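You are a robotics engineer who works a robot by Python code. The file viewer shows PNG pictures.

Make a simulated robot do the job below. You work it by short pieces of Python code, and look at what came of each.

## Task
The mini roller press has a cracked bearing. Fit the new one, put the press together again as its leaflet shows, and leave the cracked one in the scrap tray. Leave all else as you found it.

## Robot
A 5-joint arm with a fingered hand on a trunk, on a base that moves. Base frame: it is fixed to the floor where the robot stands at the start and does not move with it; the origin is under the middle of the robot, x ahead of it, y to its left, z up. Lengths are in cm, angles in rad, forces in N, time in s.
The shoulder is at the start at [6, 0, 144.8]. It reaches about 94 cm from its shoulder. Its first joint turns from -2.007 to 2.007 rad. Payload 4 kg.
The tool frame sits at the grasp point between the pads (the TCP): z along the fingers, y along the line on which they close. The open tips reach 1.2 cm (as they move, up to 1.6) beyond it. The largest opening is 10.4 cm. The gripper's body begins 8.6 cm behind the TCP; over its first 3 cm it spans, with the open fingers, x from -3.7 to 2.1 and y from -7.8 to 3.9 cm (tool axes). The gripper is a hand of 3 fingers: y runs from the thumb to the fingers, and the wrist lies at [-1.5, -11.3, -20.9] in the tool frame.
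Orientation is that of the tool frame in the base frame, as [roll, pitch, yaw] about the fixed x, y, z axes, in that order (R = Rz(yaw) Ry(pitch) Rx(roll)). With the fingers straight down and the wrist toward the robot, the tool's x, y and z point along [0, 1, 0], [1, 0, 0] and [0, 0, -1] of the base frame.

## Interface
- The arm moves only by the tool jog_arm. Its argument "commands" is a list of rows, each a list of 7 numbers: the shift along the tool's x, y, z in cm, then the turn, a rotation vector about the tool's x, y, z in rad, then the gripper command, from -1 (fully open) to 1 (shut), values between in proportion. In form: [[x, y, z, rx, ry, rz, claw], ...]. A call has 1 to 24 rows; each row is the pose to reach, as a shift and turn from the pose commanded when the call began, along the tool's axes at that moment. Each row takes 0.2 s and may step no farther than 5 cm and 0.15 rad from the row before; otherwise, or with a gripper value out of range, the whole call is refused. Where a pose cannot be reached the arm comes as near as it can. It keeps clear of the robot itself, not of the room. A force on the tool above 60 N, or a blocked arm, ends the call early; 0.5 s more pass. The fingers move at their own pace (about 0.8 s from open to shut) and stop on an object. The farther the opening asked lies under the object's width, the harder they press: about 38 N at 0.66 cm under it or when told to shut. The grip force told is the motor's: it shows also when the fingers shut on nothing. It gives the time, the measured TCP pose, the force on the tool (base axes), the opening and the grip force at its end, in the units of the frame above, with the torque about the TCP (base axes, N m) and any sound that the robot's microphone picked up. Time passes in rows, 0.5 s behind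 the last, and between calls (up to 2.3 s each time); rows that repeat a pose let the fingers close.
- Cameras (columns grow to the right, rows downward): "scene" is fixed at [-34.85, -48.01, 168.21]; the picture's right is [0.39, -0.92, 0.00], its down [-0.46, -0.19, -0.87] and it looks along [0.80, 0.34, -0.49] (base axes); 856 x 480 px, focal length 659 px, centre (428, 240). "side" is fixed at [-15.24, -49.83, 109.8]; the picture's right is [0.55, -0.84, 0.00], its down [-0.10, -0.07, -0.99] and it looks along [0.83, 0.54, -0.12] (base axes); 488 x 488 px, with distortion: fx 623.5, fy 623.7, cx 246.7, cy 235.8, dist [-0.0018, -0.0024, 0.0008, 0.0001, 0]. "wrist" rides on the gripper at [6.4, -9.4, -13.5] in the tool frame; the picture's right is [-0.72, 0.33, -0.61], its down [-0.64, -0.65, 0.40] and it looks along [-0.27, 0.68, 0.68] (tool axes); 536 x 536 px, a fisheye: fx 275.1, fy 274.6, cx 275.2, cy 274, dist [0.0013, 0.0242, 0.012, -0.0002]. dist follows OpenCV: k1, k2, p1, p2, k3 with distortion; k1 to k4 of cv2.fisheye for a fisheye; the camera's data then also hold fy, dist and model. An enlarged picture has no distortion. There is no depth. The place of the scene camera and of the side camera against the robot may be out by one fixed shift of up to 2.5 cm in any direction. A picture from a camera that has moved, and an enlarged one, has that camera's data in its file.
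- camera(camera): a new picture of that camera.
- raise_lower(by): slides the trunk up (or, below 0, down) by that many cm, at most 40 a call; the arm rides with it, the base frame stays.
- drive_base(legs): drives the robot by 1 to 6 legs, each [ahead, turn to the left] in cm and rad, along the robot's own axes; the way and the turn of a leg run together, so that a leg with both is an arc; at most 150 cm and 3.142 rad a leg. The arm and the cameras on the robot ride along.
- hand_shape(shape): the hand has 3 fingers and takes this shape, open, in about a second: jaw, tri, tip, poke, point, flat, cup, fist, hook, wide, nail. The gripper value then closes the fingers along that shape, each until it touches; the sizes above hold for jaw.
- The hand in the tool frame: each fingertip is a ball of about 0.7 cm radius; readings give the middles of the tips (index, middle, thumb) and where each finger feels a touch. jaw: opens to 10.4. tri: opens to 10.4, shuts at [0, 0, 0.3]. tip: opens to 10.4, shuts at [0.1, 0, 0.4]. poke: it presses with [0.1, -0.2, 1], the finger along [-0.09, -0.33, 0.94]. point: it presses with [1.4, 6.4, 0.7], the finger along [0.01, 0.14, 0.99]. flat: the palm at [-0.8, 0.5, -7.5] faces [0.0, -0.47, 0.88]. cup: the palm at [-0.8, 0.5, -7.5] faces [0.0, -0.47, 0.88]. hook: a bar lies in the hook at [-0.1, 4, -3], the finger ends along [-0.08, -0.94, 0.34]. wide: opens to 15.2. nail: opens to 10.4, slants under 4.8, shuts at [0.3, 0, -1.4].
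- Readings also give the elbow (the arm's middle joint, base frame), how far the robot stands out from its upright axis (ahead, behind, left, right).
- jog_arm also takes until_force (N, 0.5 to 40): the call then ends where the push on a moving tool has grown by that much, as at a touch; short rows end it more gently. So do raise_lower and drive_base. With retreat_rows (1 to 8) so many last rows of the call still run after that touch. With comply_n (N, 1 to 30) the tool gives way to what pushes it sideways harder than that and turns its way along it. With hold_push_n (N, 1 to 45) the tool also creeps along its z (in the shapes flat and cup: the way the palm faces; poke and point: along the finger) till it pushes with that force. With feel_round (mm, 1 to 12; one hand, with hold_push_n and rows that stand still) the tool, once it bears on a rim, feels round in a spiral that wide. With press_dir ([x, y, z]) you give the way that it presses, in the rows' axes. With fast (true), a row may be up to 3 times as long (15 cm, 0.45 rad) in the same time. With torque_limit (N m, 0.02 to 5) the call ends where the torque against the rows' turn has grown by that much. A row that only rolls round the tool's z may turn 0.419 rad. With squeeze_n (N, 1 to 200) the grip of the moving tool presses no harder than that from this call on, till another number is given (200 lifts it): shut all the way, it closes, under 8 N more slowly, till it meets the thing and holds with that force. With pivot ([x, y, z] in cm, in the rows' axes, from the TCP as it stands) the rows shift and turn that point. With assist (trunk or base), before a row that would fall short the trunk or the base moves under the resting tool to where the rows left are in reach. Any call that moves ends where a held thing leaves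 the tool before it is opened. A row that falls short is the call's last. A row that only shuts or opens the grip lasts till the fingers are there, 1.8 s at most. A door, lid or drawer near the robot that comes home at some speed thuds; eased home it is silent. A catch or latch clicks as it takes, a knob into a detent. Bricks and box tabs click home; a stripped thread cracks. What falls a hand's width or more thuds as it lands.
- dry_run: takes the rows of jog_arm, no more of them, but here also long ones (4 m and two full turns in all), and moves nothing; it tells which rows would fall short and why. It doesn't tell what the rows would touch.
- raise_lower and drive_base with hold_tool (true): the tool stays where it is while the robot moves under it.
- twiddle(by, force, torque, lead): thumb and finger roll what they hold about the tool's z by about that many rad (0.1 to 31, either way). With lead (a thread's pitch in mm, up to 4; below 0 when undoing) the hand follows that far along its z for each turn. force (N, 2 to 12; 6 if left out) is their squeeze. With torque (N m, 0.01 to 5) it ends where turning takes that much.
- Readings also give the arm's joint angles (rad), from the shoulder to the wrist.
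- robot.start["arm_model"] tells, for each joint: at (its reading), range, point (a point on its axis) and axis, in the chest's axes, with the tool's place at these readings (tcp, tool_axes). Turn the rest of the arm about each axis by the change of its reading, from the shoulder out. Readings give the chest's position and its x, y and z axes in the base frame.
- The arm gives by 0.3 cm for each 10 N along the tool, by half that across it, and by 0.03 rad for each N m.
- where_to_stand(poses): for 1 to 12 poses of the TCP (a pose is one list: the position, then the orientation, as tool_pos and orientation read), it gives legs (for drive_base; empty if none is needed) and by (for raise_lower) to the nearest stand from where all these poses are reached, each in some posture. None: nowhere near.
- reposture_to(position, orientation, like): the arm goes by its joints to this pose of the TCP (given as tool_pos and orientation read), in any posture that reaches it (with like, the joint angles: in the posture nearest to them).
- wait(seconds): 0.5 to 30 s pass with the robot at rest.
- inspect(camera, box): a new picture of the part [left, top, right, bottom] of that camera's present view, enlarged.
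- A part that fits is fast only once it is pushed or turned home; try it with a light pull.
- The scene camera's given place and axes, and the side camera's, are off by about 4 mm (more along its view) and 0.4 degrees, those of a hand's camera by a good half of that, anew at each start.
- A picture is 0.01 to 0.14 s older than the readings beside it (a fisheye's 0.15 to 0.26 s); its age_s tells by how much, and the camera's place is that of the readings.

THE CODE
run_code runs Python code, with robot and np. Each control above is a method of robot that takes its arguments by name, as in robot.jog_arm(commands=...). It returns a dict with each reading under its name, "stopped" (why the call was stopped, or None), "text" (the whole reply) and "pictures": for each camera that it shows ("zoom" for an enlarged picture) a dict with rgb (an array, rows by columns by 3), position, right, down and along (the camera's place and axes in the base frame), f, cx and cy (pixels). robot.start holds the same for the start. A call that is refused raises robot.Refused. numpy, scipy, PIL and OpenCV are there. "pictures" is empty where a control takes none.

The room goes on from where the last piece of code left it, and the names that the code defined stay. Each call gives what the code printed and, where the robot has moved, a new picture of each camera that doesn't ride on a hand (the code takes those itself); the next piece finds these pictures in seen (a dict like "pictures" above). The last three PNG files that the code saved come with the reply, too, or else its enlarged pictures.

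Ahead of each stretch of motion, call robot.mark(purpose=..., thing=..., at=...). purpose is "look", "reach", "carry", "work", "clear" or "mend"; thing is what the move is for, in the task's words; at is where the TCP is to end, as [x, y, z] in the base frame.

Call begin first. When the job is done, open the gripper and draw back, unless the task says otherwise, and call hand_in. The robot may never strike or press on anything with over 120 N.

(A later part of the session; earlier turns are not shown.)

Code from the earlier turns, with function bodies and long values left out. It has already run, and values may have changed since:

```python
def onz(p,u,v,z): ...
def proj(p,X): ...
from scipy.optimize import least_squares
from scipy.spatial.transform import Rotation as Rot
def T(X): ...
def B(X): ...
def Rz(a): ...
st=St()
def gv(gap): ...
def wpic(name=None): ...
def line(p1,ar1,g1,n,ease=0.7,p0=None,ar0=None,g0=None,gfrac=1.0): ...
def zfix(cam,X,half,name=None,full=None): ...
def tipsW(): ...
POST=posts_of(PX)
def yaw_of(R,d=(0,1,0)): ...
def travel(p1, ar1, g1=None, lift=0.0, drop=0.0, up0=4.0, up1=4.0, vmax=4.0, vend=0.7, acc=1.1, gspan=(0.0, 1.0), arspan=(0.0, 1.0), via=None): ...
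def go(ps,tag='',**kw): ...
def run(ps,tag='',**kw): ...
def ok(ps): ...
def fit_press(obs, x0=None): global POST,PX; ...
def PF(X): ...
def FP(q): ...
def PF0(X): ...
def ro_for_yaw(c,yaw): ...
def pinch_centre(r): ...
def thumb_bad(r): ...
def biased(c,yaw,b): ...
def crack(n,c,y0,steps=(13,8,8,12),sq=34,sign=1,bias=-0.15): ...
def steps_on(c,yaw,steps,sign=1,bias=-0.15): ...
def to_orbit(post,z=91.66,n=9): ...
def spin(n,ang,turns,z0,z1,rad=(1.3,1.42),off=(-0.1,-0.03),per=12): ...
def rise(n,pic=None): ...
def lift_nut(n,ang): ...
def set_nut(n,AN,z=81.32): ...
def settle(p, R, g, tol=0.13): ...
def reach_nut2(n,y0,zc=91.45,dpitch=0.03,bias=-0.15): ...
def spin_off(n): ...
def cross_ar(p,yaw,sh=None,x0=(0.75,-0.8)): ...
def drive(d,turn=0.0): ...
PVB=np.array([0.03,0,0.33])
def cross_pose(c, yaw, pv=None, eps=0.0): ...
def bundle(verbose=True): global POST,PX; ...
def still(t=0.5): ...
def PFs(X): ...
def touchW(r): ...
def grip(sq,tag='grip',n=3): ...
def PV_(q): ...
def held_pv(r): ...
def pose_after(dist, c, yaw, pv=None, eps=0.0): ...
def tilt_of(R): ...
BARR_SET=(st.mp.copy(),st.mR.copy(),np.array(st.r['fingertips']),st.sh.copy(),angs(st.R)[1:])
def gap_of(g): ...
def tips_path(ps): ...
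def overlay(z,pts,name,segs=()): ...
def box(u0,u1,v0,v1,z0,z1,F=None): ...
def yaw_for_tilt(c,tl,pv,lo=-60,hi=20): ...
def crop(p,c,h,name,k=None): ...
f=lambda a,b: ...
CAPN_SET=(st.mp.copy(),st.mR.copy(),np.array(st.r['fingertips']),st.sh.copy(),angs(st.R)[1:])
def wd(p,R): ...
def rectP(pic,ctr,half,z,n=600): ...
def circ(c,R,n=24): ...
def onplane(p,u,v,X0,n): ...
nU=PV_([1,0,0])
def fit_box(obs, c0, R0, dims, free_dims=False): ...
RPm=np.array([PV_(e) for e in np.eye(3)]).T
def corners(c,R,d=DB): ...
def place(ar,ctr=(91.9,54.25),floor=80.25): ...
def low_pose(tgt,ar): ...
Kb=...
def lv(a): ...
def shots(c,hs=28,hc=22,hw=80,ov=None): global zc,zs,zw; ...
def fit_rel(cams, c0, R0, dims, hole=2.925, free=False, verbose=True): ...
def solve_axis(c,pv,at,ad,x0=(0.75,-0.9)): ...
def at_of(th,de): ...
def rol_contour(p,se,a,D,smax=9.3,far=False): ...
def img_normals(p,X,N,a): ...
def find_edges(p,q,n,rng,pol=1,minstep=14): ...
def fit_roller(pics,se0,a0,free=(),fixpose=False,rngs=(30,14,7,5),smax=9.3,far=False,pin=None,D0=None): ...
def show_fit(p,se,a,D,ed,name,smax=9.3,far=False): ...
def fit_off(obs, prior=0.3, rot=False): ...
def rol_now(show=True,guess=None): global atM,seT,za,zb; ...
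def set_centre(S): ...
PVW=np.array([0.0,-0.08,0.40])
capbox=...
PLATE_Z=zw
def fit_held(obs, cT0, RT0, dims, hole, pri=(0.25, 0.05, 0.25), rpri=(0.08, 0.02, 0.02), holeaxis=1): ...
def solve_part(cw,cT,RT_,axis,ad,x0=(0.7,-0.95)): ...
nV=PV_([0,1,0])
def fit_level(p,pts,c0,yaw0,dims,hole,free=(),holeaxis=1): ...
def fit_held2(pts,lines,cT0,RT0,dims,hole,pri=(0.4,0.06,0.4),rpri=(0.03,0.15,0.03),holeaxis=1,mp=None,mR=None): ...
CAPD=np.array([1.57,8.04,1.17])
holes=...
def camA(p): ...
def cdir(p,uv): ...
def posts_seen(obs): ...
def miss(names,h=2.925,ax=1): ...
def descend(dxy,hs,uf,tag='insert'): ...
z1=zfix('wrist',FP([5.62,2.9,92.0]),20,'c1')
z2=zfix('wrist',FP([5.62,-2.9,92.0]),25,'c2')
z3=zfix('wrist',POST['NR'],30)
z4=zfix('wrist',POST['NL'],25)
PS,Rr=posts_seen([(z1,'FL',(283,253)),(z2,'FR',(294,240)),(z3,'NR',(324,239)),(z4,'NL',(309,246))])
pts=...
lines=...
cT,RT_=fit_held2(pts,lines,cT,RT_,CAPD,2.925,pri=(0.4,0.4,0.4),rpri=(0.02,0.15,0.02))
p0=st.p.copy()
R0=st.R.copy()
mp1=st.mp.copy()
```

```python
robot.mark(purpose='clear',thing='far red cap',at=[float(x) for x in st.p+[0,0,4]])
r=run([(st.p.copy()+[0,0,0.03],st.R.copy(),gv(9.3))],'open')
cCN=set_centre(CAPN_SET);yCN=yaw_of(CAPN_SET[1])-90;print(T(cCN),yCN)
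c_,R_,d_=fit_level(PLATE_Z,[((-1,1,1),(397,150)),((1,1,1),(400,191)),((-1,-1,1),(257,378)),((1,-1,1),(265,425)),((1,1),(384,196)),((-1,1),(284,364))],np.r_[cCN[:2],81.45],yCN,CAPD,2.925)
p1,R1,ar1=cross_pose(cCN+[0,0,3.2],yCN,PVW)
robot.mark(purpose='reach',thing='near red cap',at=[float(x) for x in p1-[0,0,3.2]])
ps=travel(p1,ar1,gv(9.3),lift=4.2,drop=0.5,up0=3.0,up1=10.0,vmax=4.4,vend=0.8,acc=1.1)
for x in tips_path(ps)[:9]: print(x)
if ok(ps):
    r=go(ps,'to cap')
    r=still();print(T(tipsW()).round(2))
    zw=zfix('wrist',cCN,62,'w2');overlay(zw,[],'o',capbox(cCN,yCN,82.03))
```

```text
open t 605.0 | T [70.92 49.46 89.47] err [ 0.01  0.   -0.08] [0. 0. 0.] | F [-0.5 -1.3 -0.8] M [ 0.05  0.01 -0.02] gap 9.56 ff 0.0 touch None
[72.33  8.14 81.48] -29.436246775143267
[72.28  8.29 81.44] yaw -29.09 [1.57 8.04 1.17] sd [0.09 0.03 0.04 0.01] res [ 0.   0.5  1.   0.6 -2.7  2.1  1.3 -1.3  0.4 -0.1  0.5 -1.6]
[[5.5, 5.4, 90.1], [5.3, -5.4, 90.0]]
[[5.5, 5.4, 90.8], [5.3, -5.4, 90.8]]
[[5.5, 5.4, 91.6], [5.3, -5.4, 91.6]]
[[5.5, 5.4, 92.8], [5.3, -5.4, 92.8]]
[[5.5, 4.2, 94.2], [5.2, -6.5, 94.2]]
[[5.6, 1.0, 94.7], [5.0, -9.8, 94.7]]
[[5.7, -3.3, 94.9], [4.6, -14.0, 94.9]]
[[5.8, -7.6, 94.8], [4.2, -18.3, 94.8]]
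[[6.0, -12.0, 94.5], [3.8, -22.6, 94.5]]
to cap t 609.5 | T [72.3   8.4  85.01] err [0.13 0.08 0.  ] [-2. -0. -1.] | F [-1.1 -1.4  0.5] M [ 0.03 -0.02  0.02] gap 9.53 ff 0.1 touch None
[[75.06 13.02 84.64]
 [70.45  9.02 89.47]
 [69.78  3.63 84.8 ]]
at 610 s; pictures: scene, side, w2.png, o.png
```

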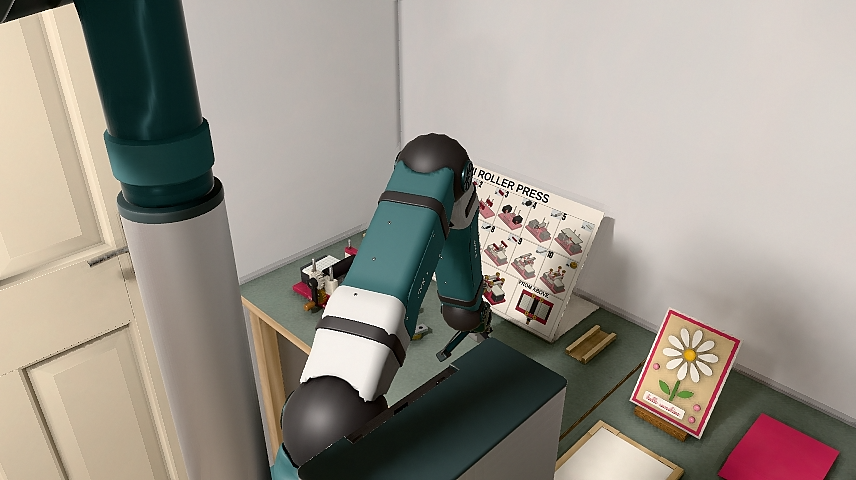

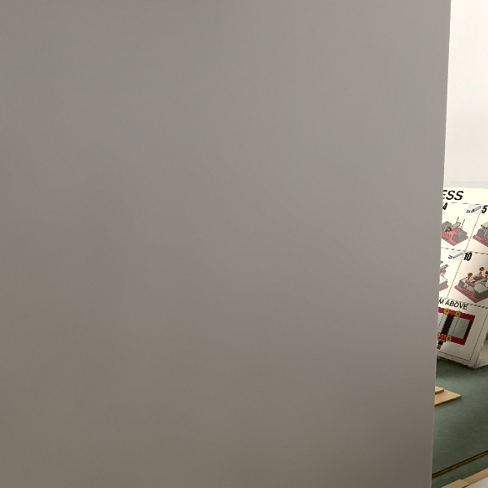

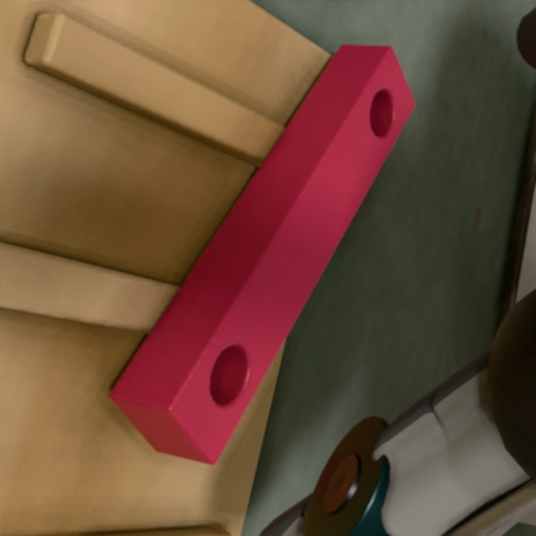

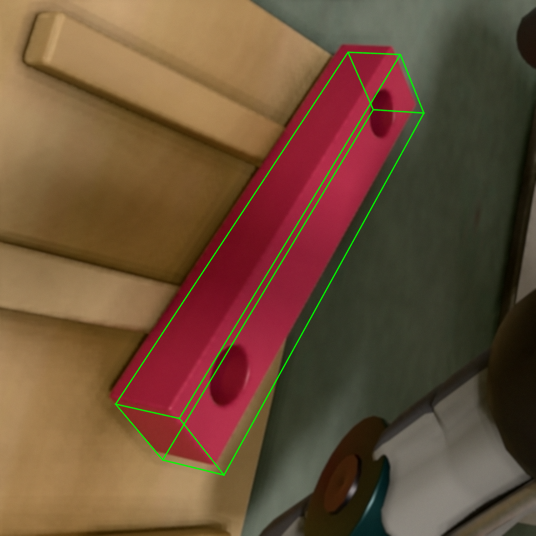

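```python
c_,R_,d_=fit_level(zw,[((-1,1,-1),(342,44)),((-1,1,1),(391,46)),((1,1,1),(416,103)),((-1,-1,-1),(110,396)),((-1,-1,1),(169,408)),((1,-1,1),(214,465)),((1,-1,-1),(157,451)),((1,1),(382,113)),((-1,1),(229,375))],np.r_[cCN[:2],81.45],yCN,CAPD,2.925)
print('hole dia',np.linalg.norm(onz(zw,234,344,c_[2]+0.585)-onz(zw,224,407,c_[2]+0.585)))
yC=yaw_of(R_,(1,0,0))
cP=np.r_[c_[:2],81.55]+B([0.03,0.12,0])
p1,R1,ar1=cross_pose(cP,yC,np.array([0.0,-0.08,0.43]))
ps=line(p1,ar1,gv(8.9),5,ease=0.6)
r=run(ps,'down',until_force=3)
print(T(tipsW()).round(2),r.get('touch'))
pc=pinch_centre(r);print(T(pc-cP))
if not r['stopped'] and np.abs(pc-cP).max()<0.25:
    r=grip(9);print(T(tipsW()).round(2),r['touch'],r['fingertips'])
    RT_=st.mR.T@R_;cT=st.mR.T@(c_-st.mp);cT[1]=-0.22;print(cT)
    pH,RH,arH=solve_part(FP(np.array([-5.62,0,92.02+0.585+0.9])+[0,-0.08,0.05]),cT,RT_,1,nV)
    print(arH,wd(pH,RH),np.degrees(Rot.from_matrix(RPm.T@RH@RT_).as_rotvec()).round(1))
    robot.mark(purpose='carry',thing='near red cap',at=[float(x) for x in pH-[0,0,4.4]])
    ps=travel(pH,arH,1.0,lift=1.5,drop=1.0,up0=17.0,up1=3.5,vmax=4.0,vend=0.5,acc=0.8)
    print([PF(p+R@cT).round(1).tolist() for p,R,g in ps][-9:])
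    if ok(ps):
        r=go(ps,'carry')
        r=still();print(r['fingertips'],T(r['mean force']),holes())
        z1=zfix('wrist',FP([-5.62,2.9,92.6]),20,'c1');z2=zfix('wrist',FP([-5.62,-2.9,92.6]),25,'c2')
        zw=zfix('wrist',FP([-3,0,90.5]),100,'w2')
```

```text
[72.24  8.26 81.29] yaw -28.96 [1.57 8.04 1.17] sd [0.03 0.01 0.02 0.  ] res [-0.7 -0.1  0.9 -0.1 -0.5  0.3 -1.2 -0.1  1.1  1.4  0.7 -0.4 -1.3 -0.7 -0.2  0.3  1.  -0.6]
hole dia 0.955763929655109
down t 611.8 | T [72.19  8.49 81.94] err [ 0.09 -0.08  0.04] [-1.  1.  3.] | F [ 0.2 -0.6  0.6] M [ 0.04 -0.01  0.02] gap 9.33 ff 8.7 touch [[0.21, 3.97, -0.42], None, [-0.04, -4.01, 0.17]]
[[74.76 12.37 81.43]
 [70.13  9.21 86.61]
 [70.13  4.39 81.64]] [[0.21, 3.97, -0.42], None, [-0.04, -4.01, 0.17]]
[ 0.17 -0.   -0.01]
grip t 612.5 | T [72.19  8.51 81.95] err [ 0.05 -0.03  0.03] [-2. -0. -3.] | F [0.  0.1 0.1] M [ 0.02 -0.02  0.01] gap 9.28 ff 9.0 touch [[0.21, 3.92, -0.29], None, [-0.01, -4.09, 0.07]]
[[74.75 12.38 81.5 ]
 [69.82  9.4  87.04]
 [70.11  4.41 81.66]] [[0.21, 3.92, -0.29], None, [-0.01, -4.09, 0.07]] [[-0.04, 4.63, 0.57], [-0.87, -0.38, -5.61], [0.03, -4.59, 0.35]]
[ 0.24 -0.22  0.63]
[ 0.72 -0.85] 61.401976209279205 [0.  0.8 0. ]
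[[-1.6, -17.1, 96.7], [-2.5, -13.4, 96.8], [-3.4, -9.6, 96.8], [-4.2, -6.1, 96.5], [-4.9, -3.3, 96.1], [-5.4, -1.2, 95.5], [-5.6, -0.1, 94.7], [-5.6, -0.1, 94.0], [-5.6, -0.1, 93.6]]
carry t 617.0 | T [59.9  48.9  94.12] err [-0.08  0.02 -0.09] [ 1. -2.  1.] | F [ 0.6  0.4 -0.5] M [ 0.02 -0.01 -0.01] gap 9.27 ff 9.1 touch [[0.26, 3.86, -0.28], None, [-0.07, -4.14, 0.25]]
[[-0.04, 4.63, 0.57], [-0.98, -0.31, -5.87], [-0.01, -4.8, 0.42]] [-0.12 -0.17 -0.02] [[-5.69, 2.88, 92.88], [-5.69, -2.97, 92.87]]
at 618 s; pictures: scene, side, c1.png, c2.png, w2.png
```

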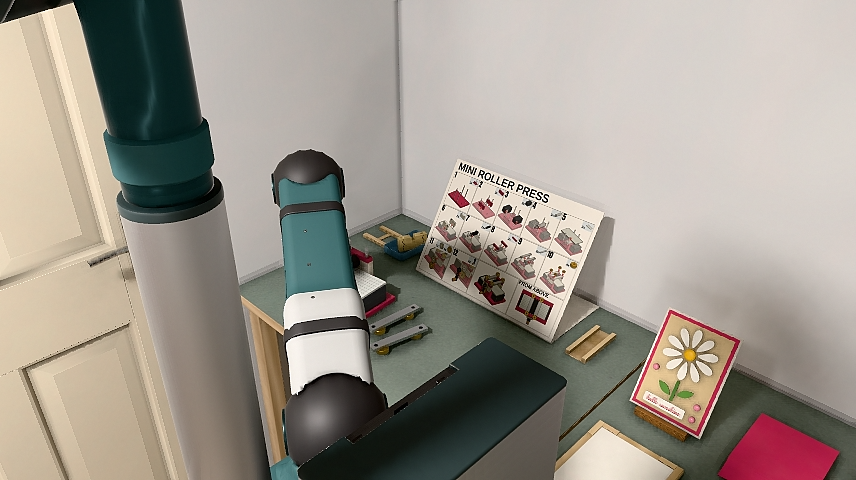

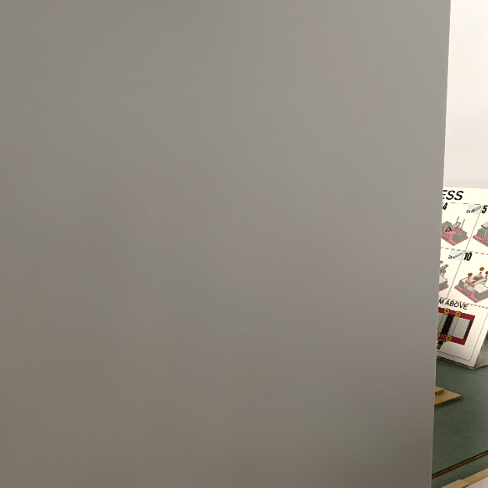

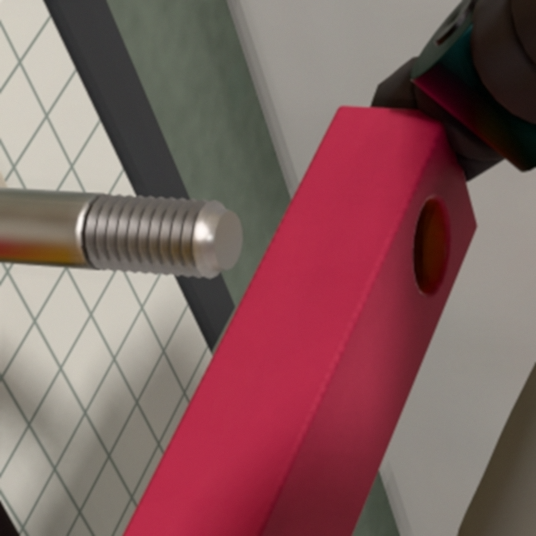

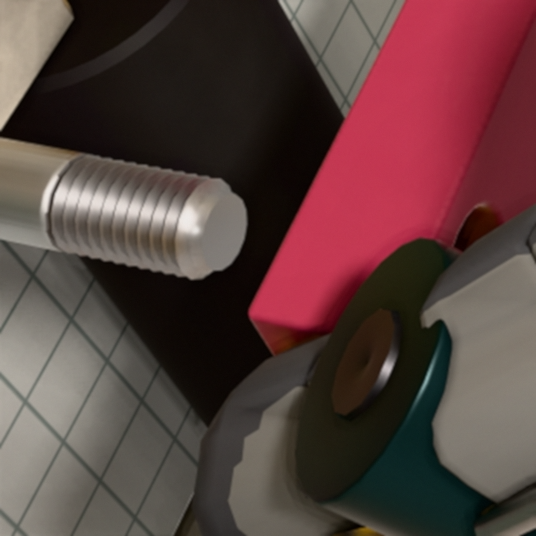

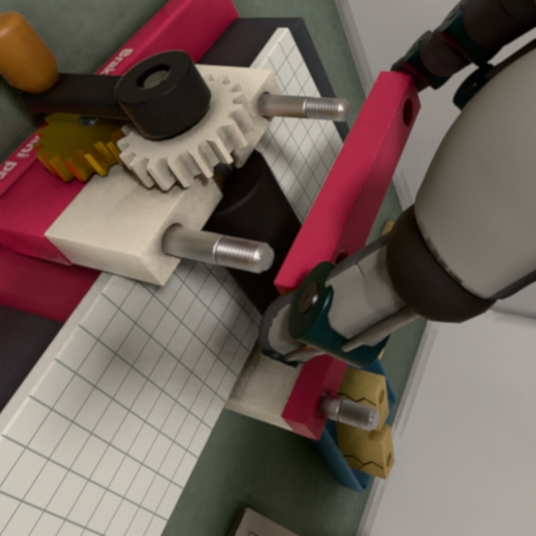

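```python
z3=zfix('wrist',POST['FR'],18,'c3');print(proj(z3,POST['FR']))
pts=[(z1,(-1,1,-1),(339,106),2),(z1,(-1,1,1),(442,121),4),(z1,(1,1,1),(477,225),2),(z1,(1,1),(432,246),1.5),(z2,(-1,-1,-1),(248,314),2)]
lines=[(z2,(-1,1,-1),(-1,-1,-1),(407,0),1.5),(z1,(-1,1,-1),(-1,-1,-1),(125,535),1.5),(z2,(-1,1,1),(-1,-1,1),(436,238),3),(z1,(1,1,1),(1,-1,1),(353,535),1.5),(z1,(-1,1,1),(-1,-1,1),(260,535),2)]
cT,RT_=fit_held2(pts,lines,cT,RT_,CAPD,2.925,pri=(0.4,0.4,0.4),rpri=(0.04,0.15,0.04))
PS,Rr=posts_seen([(z1,'NL',(229,240)),(z2,'NR',(224,230)),(zw,'FR',(373,418))])
print(holes(),PFs([PS['NL'],PS['NR']]));d=miss(['NL','NR'])
print(np.degrees(Rot.from_matrix(RPm.T@Rr.T@st.mR@RT_).as_rotvec()).round(1))
overlay(z2,[st.mp+st.mR@(cT+RT_@np.array([0.48*np.cos(t),-2.925+0.48*np.sin(t),0.585])) for t in np.linspace(0,6.28,13)],'o2',Kb())
```

```text
[[281.4  237.72]]
d [0.03 0.09 0.21] [-1.   1.  -0.2] sd [0.08 0.06 0.05] [0.4 0.6 0.5] res [ 0.3  0.4  1.4 -2.2  0.4  0.3 -0.8  0.4  0.6  0.3  0.  -0.4 -0.2 -0.3 -0.1]
off [-0.04 -0.06 -0.04] [ 0.2  0.3 -0.1] sd [0.06 0.05 0.04] res [-0.1  0.   0.  -0.   0.3 -0.  -0.1 -0.2 -0.1  0.3  0.5 -0.2]
[[-5.67, 2.95, 93.04], [-5.68, -2.9, 93.13]] [[-5.64, 2.87, 92.01], [-5.65, -2.98, 91.99]]
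post minus hole [[0.03, -0.08, -1.03], [0.03, -0.08, -1.14]]
[-1.1  1.5  0. ]
at 618 s; pictures: c3.png, o2.png
```

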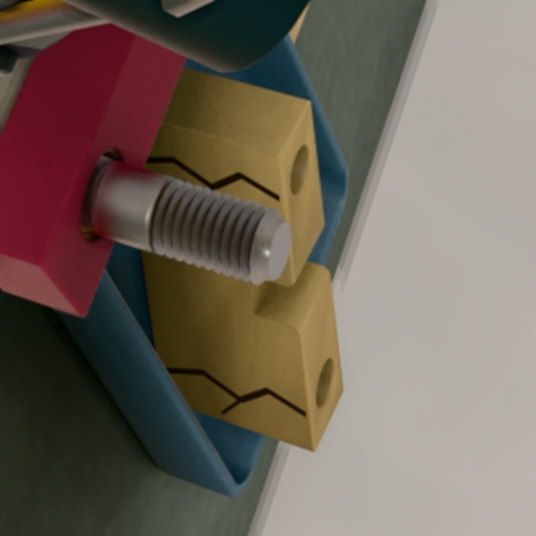

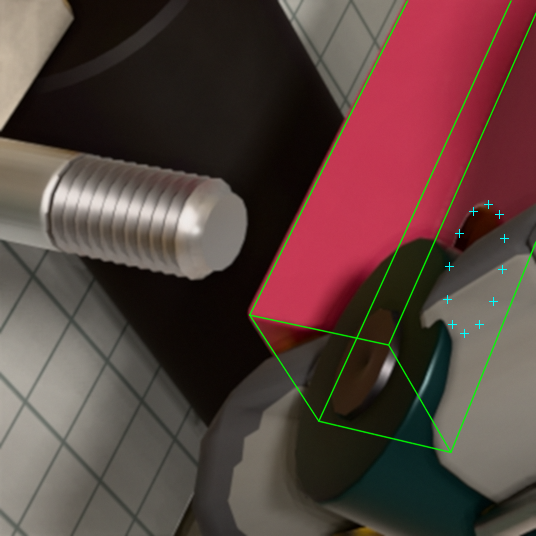

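```python
robot.mark(purpose='work',thing='near red cap',at=[float(x) for x in st.p-[0,0,4.5]])
s=descend((0.03,-0.04),(0.35,0.7,0.95,1.15,1.35,1.6,2.0,2.5,3.0,3.5,3.9,4.2,4.4,4.55,4.7,4.85),2.4)
zw=zfix('wrist',FP([-5,0,89.5]),80,'w2')
```

```text
insert t 621.4 | T [59.95 48.79 89.68] err [0. 0. 0.] [0. 0. 0.] | F [ 0.5 -0.4  1.2] M [0.03 0.01 0.01] gap 9.28 ff 8.8 touch [[0.2, 4.02, -0.33], None, [0.02, -3.96, 0.11]]
    stopped in row 16: the force on the tool changed by as much as was asked; the commanded pose now lies on the row's line, as far along as the tool got
moved [ 0.02 -0.12 -4.44] [[0.03, 4.63, 0.52], [-0.98, -0.31, -5.87], [-0.07, -4.62, 0.44]] F [ 0.5 -0.6  1.1] M [ 0.03 -0.    0.04]
at 622 s; pictures: scene, side, w2.png
```

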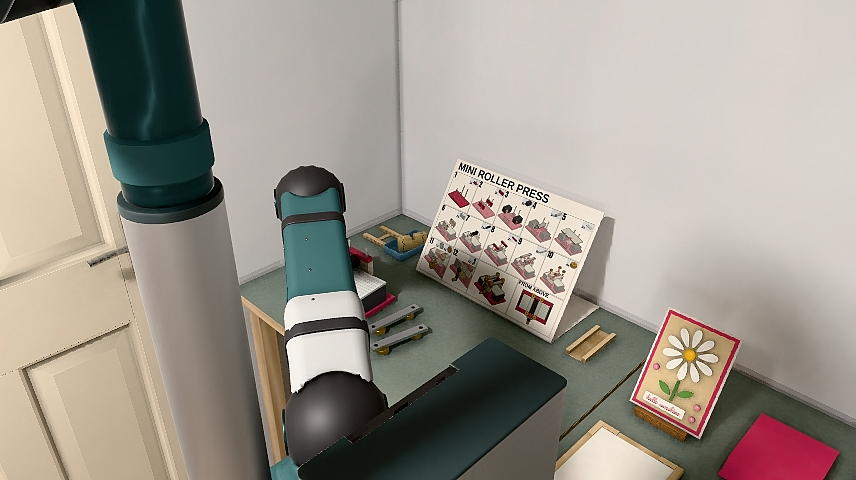

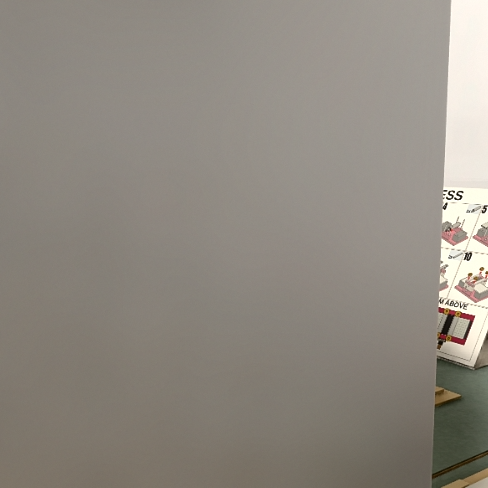

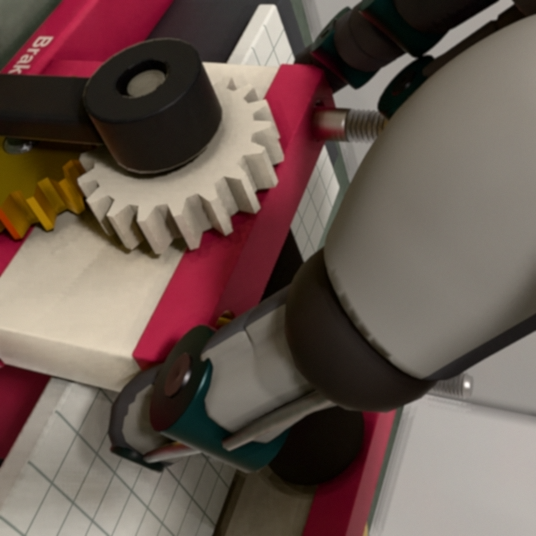

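```python
robot.mark(purpose='clear',thing='near red cap',at=[float(x) for x in st.p+[0,0,4]])
r=run([(st.p.copy()+[0,0,0.03],st.R.copy(),gv(10.0))],'open')
print(r['fingertips'],r.get('touch'))
cBR=set_centre(BARR_SET);yBR=yaw_of(BARR_SET[1])-90;print(T(cBR),yBR)
p1,R1,ar1=cross_pose(cBR+[0,0,3.4],yBR,PVB)
robot.mark(purpose='reach',thing='right tie bar',at=[float(x) for x in p1-[0,0,3.4]])
ps=travel(p1,ar1,gv(3.4),lift=4.2,drop=0.8,up0=2.5,up1=11.0,vmax=3.6,vend=0.8,acc=1.0,gspan=(0.15,0.8))
for x in tips_path(ps): print(x)
if ok(ps) and not r.get('touch'):
    r=go(ps,'to bar')
    r=still();print(T(tipsW()).round(2))
    BARD=np.array([13.7,2.05,0.77])
    def barbox(c,yaw,ztop): return box(-6.85,6.85,-1.025,1.025,-0.77,0,lambda q:np.r_[c[:2],ztop]+B(Rz(np.radians(yaw))@np.array(q)))
    zw=zfix('wrist',cBR+B([-1.5,0,0]),85,'w2');overlay(zw,[],'o',barbox(cBR,yBR,81.95))
```

```text
open t 623.8 | T [59.96 48.8  89.64] err [ 0.01  0.   -0.07] [-2. -0.  2.] | F [0.7 0.8 0.2] M [ 0.02 -0.    0.02] gap 10.0 ff 0.1 touch None
[[-0.02, 5.66, 0.33], [-0.89, -0.41, -4.68], [0.07, -5.86, 0.17]] None
[66.35 32.15 81.83] -3.9100932344244512
[[-5.6, 5.8, 90.2], [-5.6, -5.7, 90.2]]
[[-5.6, 5.8, 91.0], [-5.6, -5.7, 91.0]]
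[[-5.6, 5.8, 91.8], [-5.6, -5.7, 91.8]]
[[-5.6, 5.8, 92.9], [-5.6, -5.7, 92.9]]
[[-5.3, 4.9, 94.5], [-5.4, -6.6, 94.5]]
[[-4.2, 1.9, 95.1], [-4.7, -9.5, 95.1]]
[[-3.1, -2.2, 95.1], [-3.7, -12.2, 95.1]]
[[-2.0, -6.7, 94.3], [-2.7, -14.4, 94.3]]
[[-1.1, -10.8, 92.8], [-1.7, -16.4, 92.8]]
[[-0.4, -13.5, 90.3], [-1.0, -18.3, 90.3]]
[[-0.1, -14.4, 87.8], [-0.8, -19.2, 87.8]]
[[-0.1, -14.5, 86.1], [-0.7, -19.4, 86.1]]
[[-0.1, -14.5, 85.2], [-0.7, -19.4, 85.2]]
to bar t 626.9 | T [66.16 32.09 85.45] err [ 0.01 -0.08 -0.04] [-0. -0.  1.] | F [-0.1  0.4 -0.5] M [-0.03 -0.03  0.02] gap 3.31 ff 0.1 touch None
[[66.51 34.47 85.19]
 [63.68 31.87 89.57]
 [66.21 29.62 85.28]]
at 627 s; pictures: scene, side, w2.png, o.png
```

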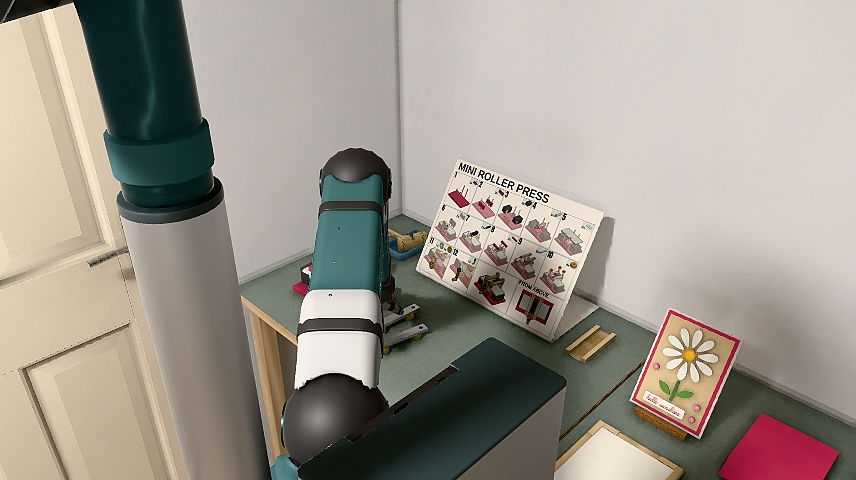

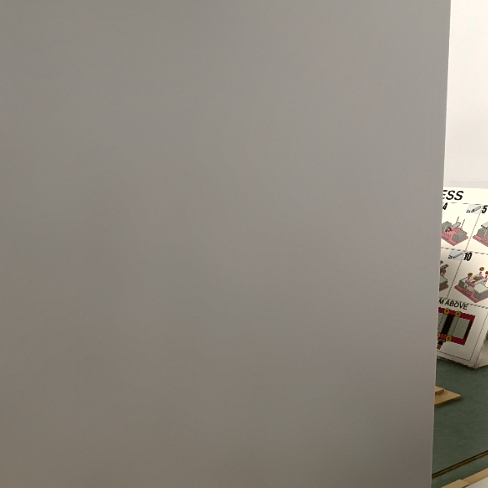

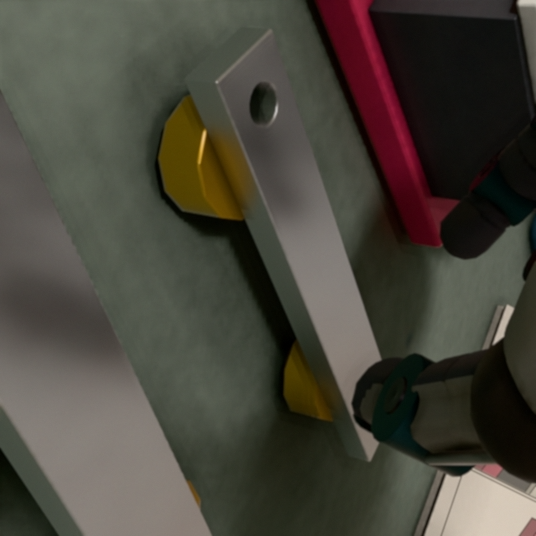

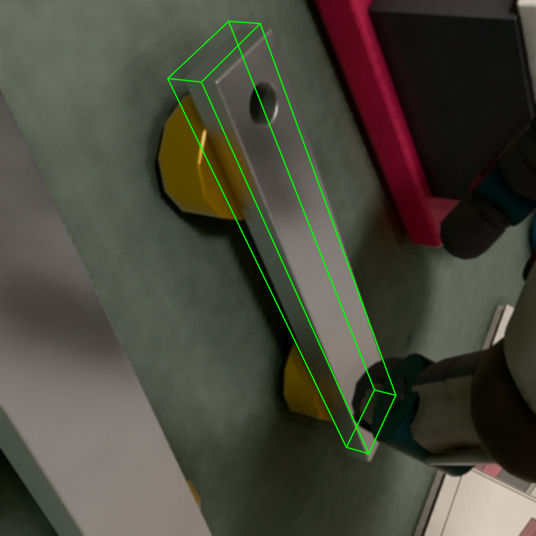

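```python
ptsB=[((-1,-1,1),(216,81)),((-1,1,1),(272,29)),((-1,-1,-1),(185,79)),((-1,1,-1),(241,27)),((1,-1,1),(369,461)),((1,-1,-1),(348,455)),((-1,1),(263,103))]
c_,R_,d_=fit_level(zw,ptsB,np.r_[cBR[:2],81.57],yBR,BARD,5.62,holeaxis=0)
c_,R_,d_=fit_level(zw,ptsB,np.r_[cBR[:2],81.57],yBR,BARD,5.62,free=(1,2),holeaxis=0)
c_,R_,d_=fit_level(zw,ptsB,np.r_[cBR[:2],81.57],yBR,BARD,5.62,free=(0,1,2),holeaxis=0)
z1=zfix('wrist',cBR+B([-5.8,0.4,0]),28,'c1');z2=zfix('wrist',cBR+B([6,-1,0]),18,'c2')
print('cam in tool',st.mR.T@(np.array(wpic()['position'])-st.mp))
```

```text
[66.62 32.23 81.58] yaw -5.76 [13.7   2.05  0.77] sd [0.04 0.01 0.03 0.  ] res [ 0.   1.3  1.  -1.1 -2.  -0.2  1.1 -1.4 -0.3 -0.2 -1.6 -0.7  1.4  1.9]
[66.58 32.18 81.63] yaw -5.77 [13.7   1.97  0.73] sd [0.04 0.02 0.04 0.   0.03 0.02] res [ 0.   0.2 -0.8 -0.3 -0.4 -1.1  0.8 -0.5 -0.1 -0.1 -0.2 -0.2  0.6  2. ]
[66.43 32.08 81.74] yaw -5.75 [13.55  1.95  0.73] sd [0.09 0.02 0.06 0.   0.06 0.03 0.02] res [ 0.4  0.7 -0.6  0.1 -0.4 -0.7  0.6 -0.1  0.2  0.1 -0.2 -0.1 -0.   0. ]
cam in tool [  6.44  -9.49 -13.59]
at 627 s; pictures: c1.png, c2.png
```

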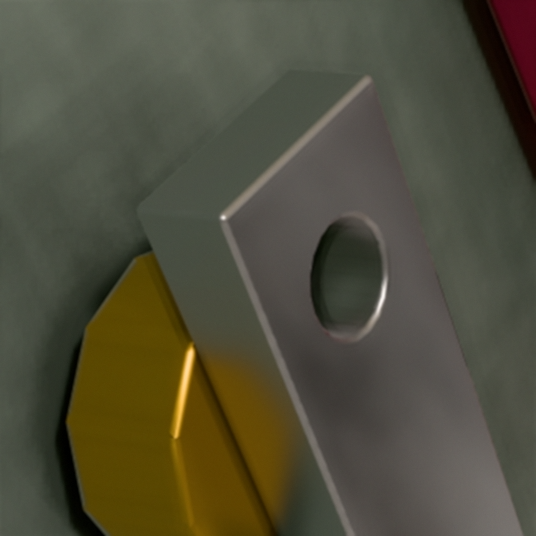

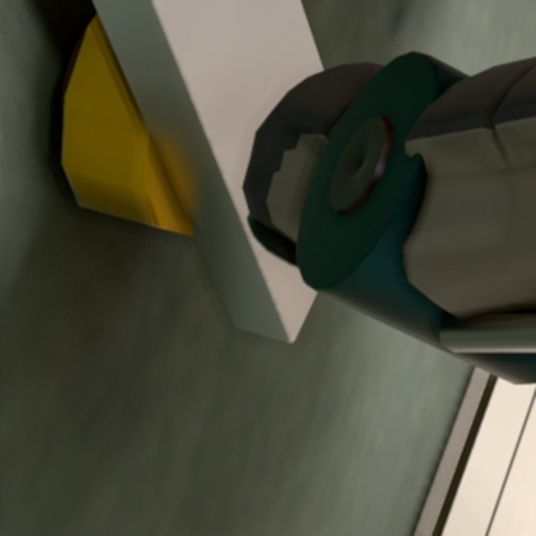

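```python
def fit_level2(obs,c0,yaw0,dims,hole,free=(),holeaxis=1):
    def un(x):
        d=np.array(dims,float)
        for i,k in enumerate(free): d[k]+=x[4+i]
        return c0+x[:3],np.array([B(e) for e in Rz(np.radians(yaw0)+x[3]).T]).T,d
    def f(x):
        c,R,d=un(x);out=[]
        for p,s,uv in obs:
            if len(s)==2: q=np.zeros(3);q[holeaxis]=s[0]*hole;q[2]=s[1]*d[2]/2
            else: q=np.array(s)*d/2
            out.append(proj(p,c+R@q)[0]-uv)
        return np.concatenate(out)
    o=least_squares(f,np.zeros(4+len(free)));c,R,d=un(o.x);cov=np.linalg.inv(o.jac.T@o.jac)
    print(T(c).round(2),'yaw',round(yaw0+np.degrees(o.x[3]),2),d.round(2),'sd',np.sqrt(np.diag(cov)).round(3),'res',o.fun.round(1));return c,R,d
obsB=[(z1,(-1,-1,1),(223,218)),(z1,(-1,1,1),(371,76)),(z1,(-1,-1,-1),(136,209)),(z1,(-1,1,-1),(291,69)),(z1,(-1,1),(350,277)),(z2,(1,-1,1),(292,343)),(z2,(1,-1,-1),(236,328))]
c_,R_,d_=fit_level2(obsB,np.r_[cBR[:2],81.57],yBR,BARD,5.62,free=(0,1,2),holeaxis=0)
print('hole dia',np.linalg.norm(onz(z1,352,212,c_[2]+d_[2]/2)-onz(z1,347,342,c_[2]+d_[2]/2)))
```

```text
[66.46 32.09 81.73] yaw -5.69 [13.61  1.97  0.73] sd [0.03 0.01 0.02 0.   0.02 0.01 0.01] res [-0.5 -0.   0.4 -0.5  0.7 -0.1 -0.   0.4 -0.7  0.3  0.9  0.8 -0.8 -0.8]
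hole dia 0.9913344715512977
at 627 s; pictures: none, as the robot has not moved
```

```python
BARD=np.array([13.61,1.97,0.74]);DB=BARD.copy()
cP=B([66.53,32.15,81.78]);yb=-5.7
p1,R1,ar1=cross_pose(cP,yb,np.array([0.0,-0.08,0.33]))
ps=line(p1,ar1,gv(3.0),5,ease=0.6)
r=run(ps,'down',until_force=3)
print(T(tipsW()).round(2),r.get('touch'))
pc=(tipsW()[0]+tipsW()[2])/2;print(T(pc-cP))
if not r['stopped'] and np.abs(pc-cP).max()<0.25:
    r=grip(12);print(T(tipsW()).round(2),r['touch'],r['fingertips'])
    RT_=st.mR.T@R_;cT=st.mR.T@(B([66.55,32.1,81.66])-st.mp);print(cT)
    robot.mark(purpose='carry',thing='right tie bar',at=[float(x) for x in FP([-0.2,-2.92,90.5])])
    p0=st.p.copy();R0=st.R.copy()
    r=run([(p0+[0,0,h],R0,1.0) for h in (0.3,0.8,1.5,2.4)],'lift',until_force=5)
    r=still();print(r['fingertips'],r['touch'],T(r['mean force']),T(r['wrist_torque']))
    cw=st.mp+st.mR@cT;Rw=st.mR@RT_
    z1=zfix('wrist',cw+Rw@[-5.8,0,0],28,'c1');z2=zfix('wrist',cw+Rw@[6.3,-1,0],18,'c2');zw=zfix('wrist',cw+Rw@[-1.5,0,0],85,'w2');overlay(zw,[],'w2',Kb())
```

```text
down t 629.3 | T [66.27 32.34 82.12] err [-0.07  0.09  0.08] [ 2.  3. -0.] | F [1.7 0.7 1. ] M [ 0.02 -0.01 -0.02] gap 2.68 ff 0.0 touch None
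[[66.74 34.59 81.76]
 [64.01 32.15 86.33]
 [66.24 30.06 81.88]] None
[-0.04  0.17  0.04]
grip t 630.6 | T [66.26 32.34 82.11] err [-0.02  0.05  0.04] [ 1. -1. -0.] | F [0.1 0.3 0.1] M [0.02 0.03 0.  ] gap 1.29 ff 11.9 touch [[-0.02, 0.87, 0.41], None, [-0.01, -1.03, 0.28]]
[[66.62 33.63 81.71]
 [63.64 32.18 86.71]
 [66.31 30.76 81.89]] [[-0.02, 0.87, 0.41], None, [-0.01, -1.03, 0.28]] [[0.07, 1.32, 0.46], [-0.86, -0.41, -5.21], [-0.03, -1.57, 0.3]]
[ 0.04 -0.21  0.55]
lift t 632.2 | T [66.34 32.25 84.41] err [ 0.07 -0.06 -0.08] [ 0.  2. -0.] | F [ 0.2  0.5 -1.5] M [-0.01  0.02  0.  ] gap 1.32 ff 11.9 touch [[0.06, 0.89, 0.43], None, [0.02, -1.15, 0.3]]
[[0.1, 1.23, 0.34], [-0.85, -0.18, -5.9], [-0.03, -1.57, 0.3]] [[0.15, 0.9, 0.4], None, [-0.02, -1.11, 0.25]] [ 0.02  0.22 -1.6 ] [0.   0.02 0.01]
at 633 s; pictures: scene, side, c1.png, c2.png, w2.png
```

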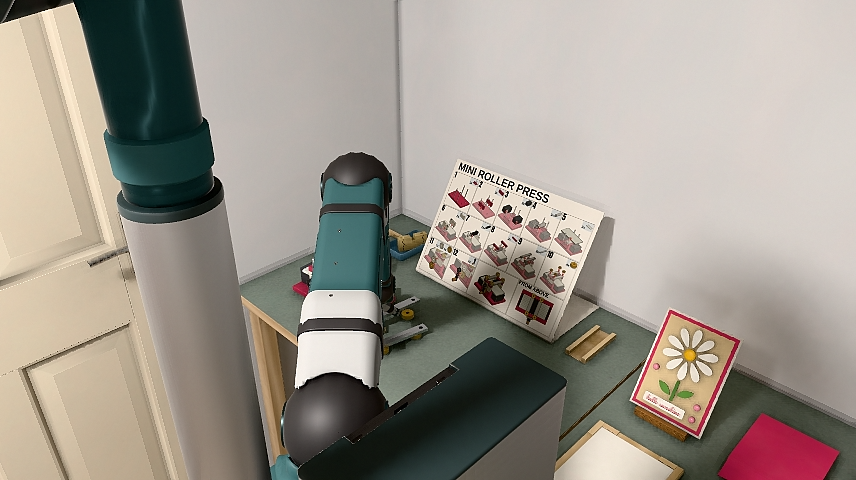

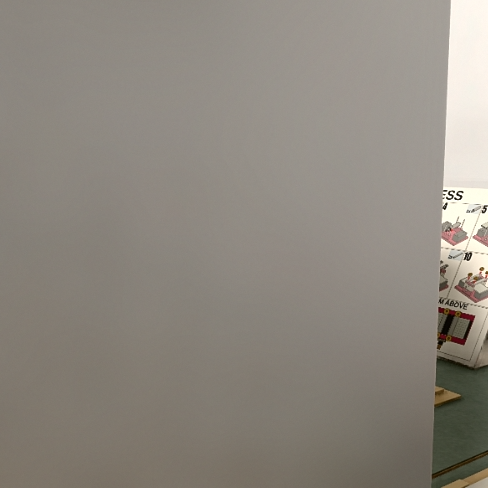

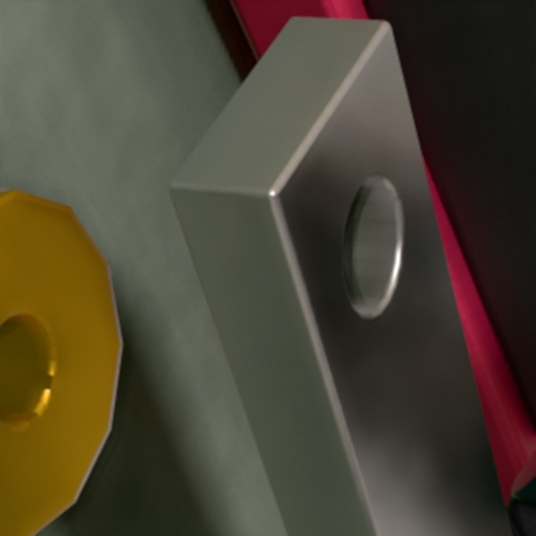

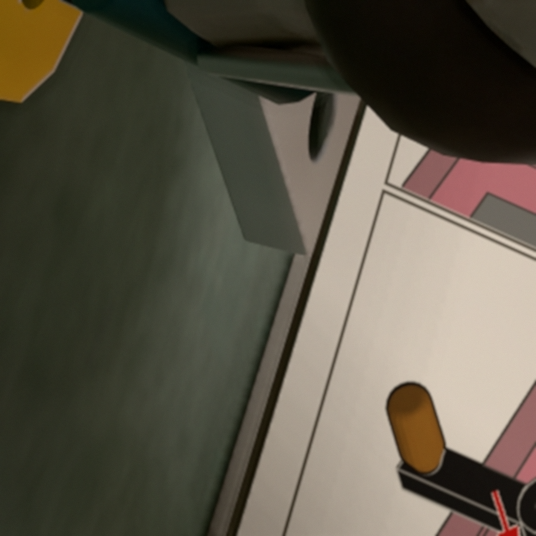

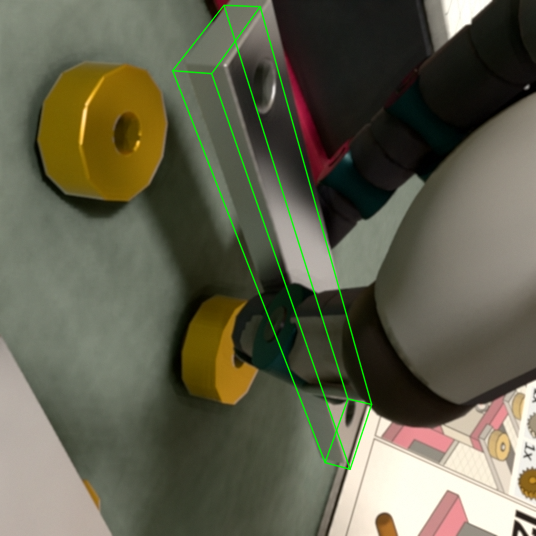

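```python
pts=[(z1,(-1,-1,1),(273,194),2),(z1,(-1,1,1),(386,21),2),(z1,(-1,-1,-1),(169,187),2),(z1,(-1,1,-1),(293,16),2),(z1,(-1,1),(374,247),1.5),(z2,(1,-1,1),(305,254),1.5),(z2,(1,-1,-1),(244,238),1.5)]
lines=[(z1,(-1,-1,-1),(1,-1,-1),(287,535),2),(z1,(-1,-1,1),(1,-1,1),(378,535),2),(z1,(-1,1,1),(1,1,1),(502,480),2)]
cT,RT_=fit_held2(pts,lines,cT,RT_,BARD,5.62,pri=(0.4,0.3,0.4),rpri=(0.1,0.1,0.1),holeaxis=0);print(cT)
pH,RH,arH=solve_part(FP(np.array([0,-2.925,92.02+0.37+1.0])+[-0.03,-0.06,0.03]),cT,RT_,0,nU)
print(arH,wd(pH,RH),np.degrees(Rot.from_matrix(RPm.T@RH@RT_).as_rotvec()).round(1),PFs([pH-[0,0,3.3]+RH@np.array(q) for q in st.r['fingertips']]))
ps=travel(pH,arH,1.0,lift=0.0,drop=1.0,up0=14.0,up1=3.0,vmax=2.6,vend=0.5,acc=0.6)
print([PF(p+R@cT).round(1).tolist() for p,R,g in ps])
if ok(ps):
    r=go(ps,'carry')
    r=still();print(r['fingertips'],T(r['mean force']),holes(5.62,0))
    z1=zfix('wrist',FP([-5.7,-2.9,92.8]),32,'c1');z2=zfix('wrist',FP([5.9,-3.4,92.6]),18,'c2');z3=zfix('wrist',POST['NL'],18,'c3')
```

```text
d [-0.15  0.05  0.04] [-1.5  1.8  0.1] sd [0.04 0.03 0.02] [0.4 0.1 0.2] res [ 0.5  0.5  2.1  0.  -0.3 -0.2 -0.1  0.2 -0.8 -0.7  1.9  0.  -1.1 -0.2  0.3 -0.9 -1.7]
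[ 0.12 -0.16  0.42]
[ 0.66 -0.97] 61.67767429625268 [-2.3  0.  -0. ] [[-0.06, -1.59, 90.18], [-3.4, -2.94, 95.56], [0.01, -4.39, 90.33]]
[[-0.3, -17.0, 84.8], [-0.3, -16.9, 86.2], [-0.3, -16.6, 88.1], [-0.3, -15.7, 90.4], [-0.3, -14.4, 92.6], [-0.2, -12.5, 94.3], [-0.2, -10.3, 95.5], [-0.1, -7.8, 96.1], [-0.1, -5.4, 96.1], [-0.0, -3.7, 95.5], [-0.0, -3.0, 94.6], [-0.0, -3.0, 93.9], [-0.0, -3.0, 93.4]]
carry t 635.7 | T [65.84 46.51 93.8 ] err [ 0.12  0.24 -0.02] [ 4.  3. -2.] | F [-0.2  0.2 -0.8] M [ 0.01 -0.01  0.  ] gap 1.32 ff 11.8 touch [[0.11, 0.9, 0.4], None, [0.1, -1.06, 0.32]]
[[0.1, 1.23, 0.34], [-0.85, -0.18, -5.9], [0.13, -1.6, 0.3]] [ 0.06 -0.09 -1.68] [[5.72, -2.79, 93.0], [-5.52, -2.77, 93.04]]
at 636 s; pictures: scene, side, c1.png, c2.png, c3.png
```

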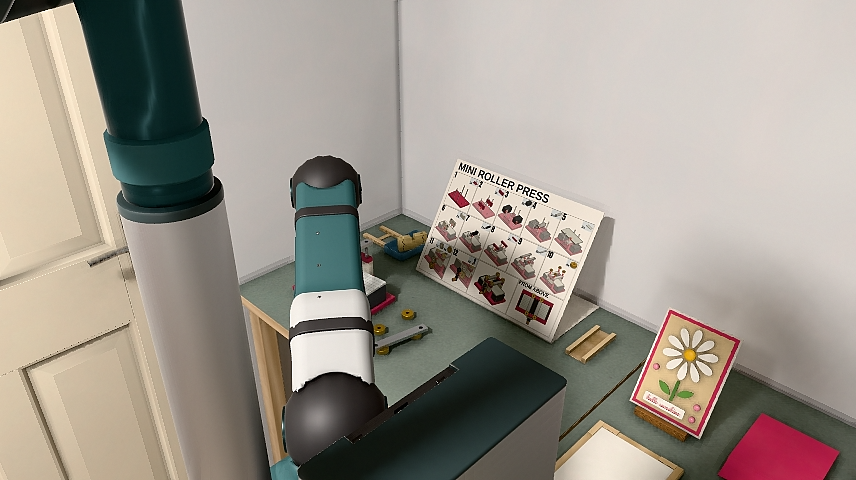

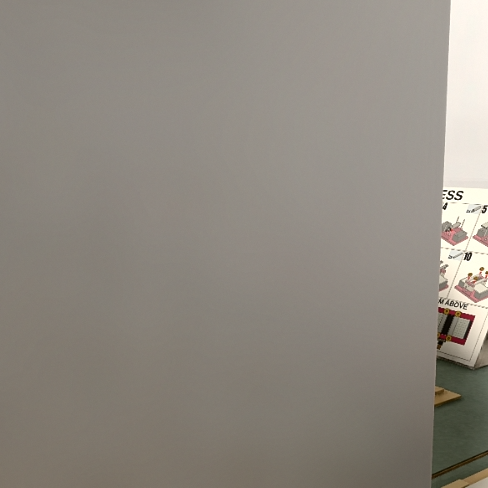

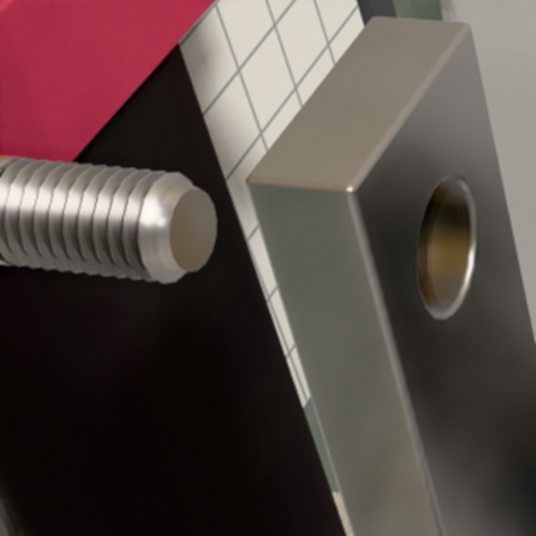

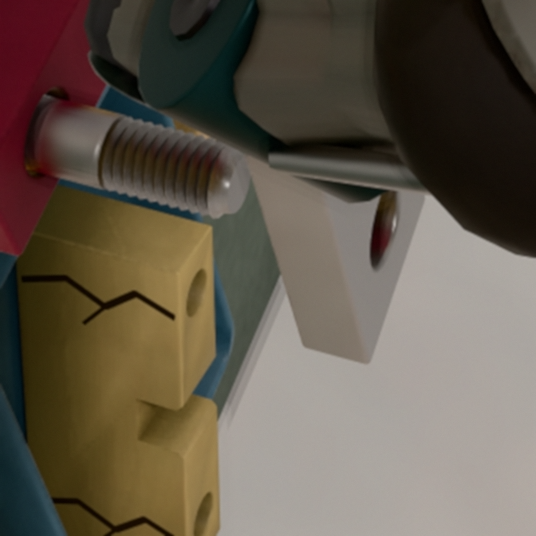

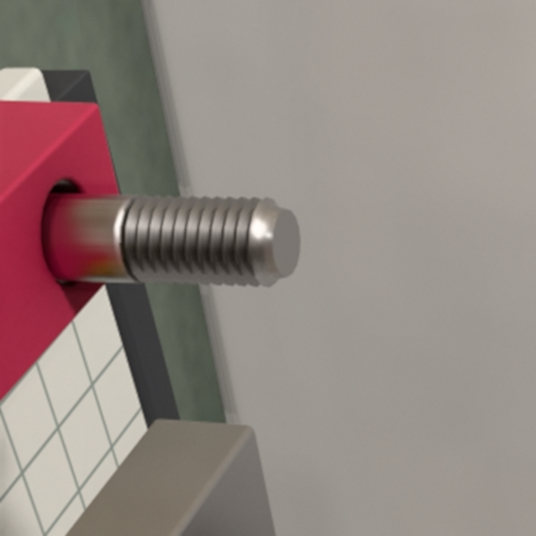

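```python
pts=[(z1,(-1,-1,1),(350,190),2),(z1,(-1,1,1),(468,22),2),(z1,(-1,-1,-1),(246,181),2),(z1,(-1,1,-1),(372,16),2),(z1,(-1,1),(447,248),1.5),(z2,(1,-1,1),(369,364),1.5),(z2,(1,-1,-1),(304,346),1.5)]
lines=[(z1,(-1,-1,-1),(1,-1,-1),(355,535),2),(z1,(-1,-1,1),(1,-1,1),(441,535),2),(z1,(-1,1,1),(1,1,1),(535,340),2)]
cT,RT_=fit_held2(pts,lines,cT,RT_,BARD,5.62,pri=(0.4,0.3,0.4),rpri=(0.1,0.1,0.1),holeaxis=0);print(cT)
PS,Rr=posts_seen([(z1,'NR',(194,230)),(z2,'FR',(237,186)),(z3,'NL',(286,243))])
print(holes(5.62,0),PFs([PS['FR'],PS['NR']]));d=miss(['FR','NR'],5.62,0)
print(np.degrees(Rot.from_matrix(RPm.T@Rr.T@st.mR@RT_).as_rotvec()).round(1))
```

```text
d [-0.17 -0.13  0.08] [ 0.7  1.  -1. ] sd [0.04 0.03 0.02] [0.4 0.1 0.2] res [ 0.4  0.5  0.7  0.5 -0.4 -0.2  0.1  0.2 -0.3 -0.8  0.2 -0.1 -0.   0.1 -0.7  0.5 -0.4]
[ 0.2  -0.28  0.25]
off [-0.15 -0.12  0.05] [-0.2  0.1 -0.4] sd [0.03 0.03 0.02] res [-0.1  0.1  0.1 -0.1  0.1  0.  -0.5 -0.4  0.2 -0.4  0.1 -0.7]
[[5.54, -3.01, 92.99], [-5.7, -2.79, 93.22]] [[5.46, -3.07, 92.07], [-5.79, -3.0, 92.08]]
post minus hole [[-0.08, -0.06, -0.92], [-0.09, -0.21, -1.14]]
[-1.1  1.1 -0.7]
at 636 s; pictures: none, as the robot has not moved
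```

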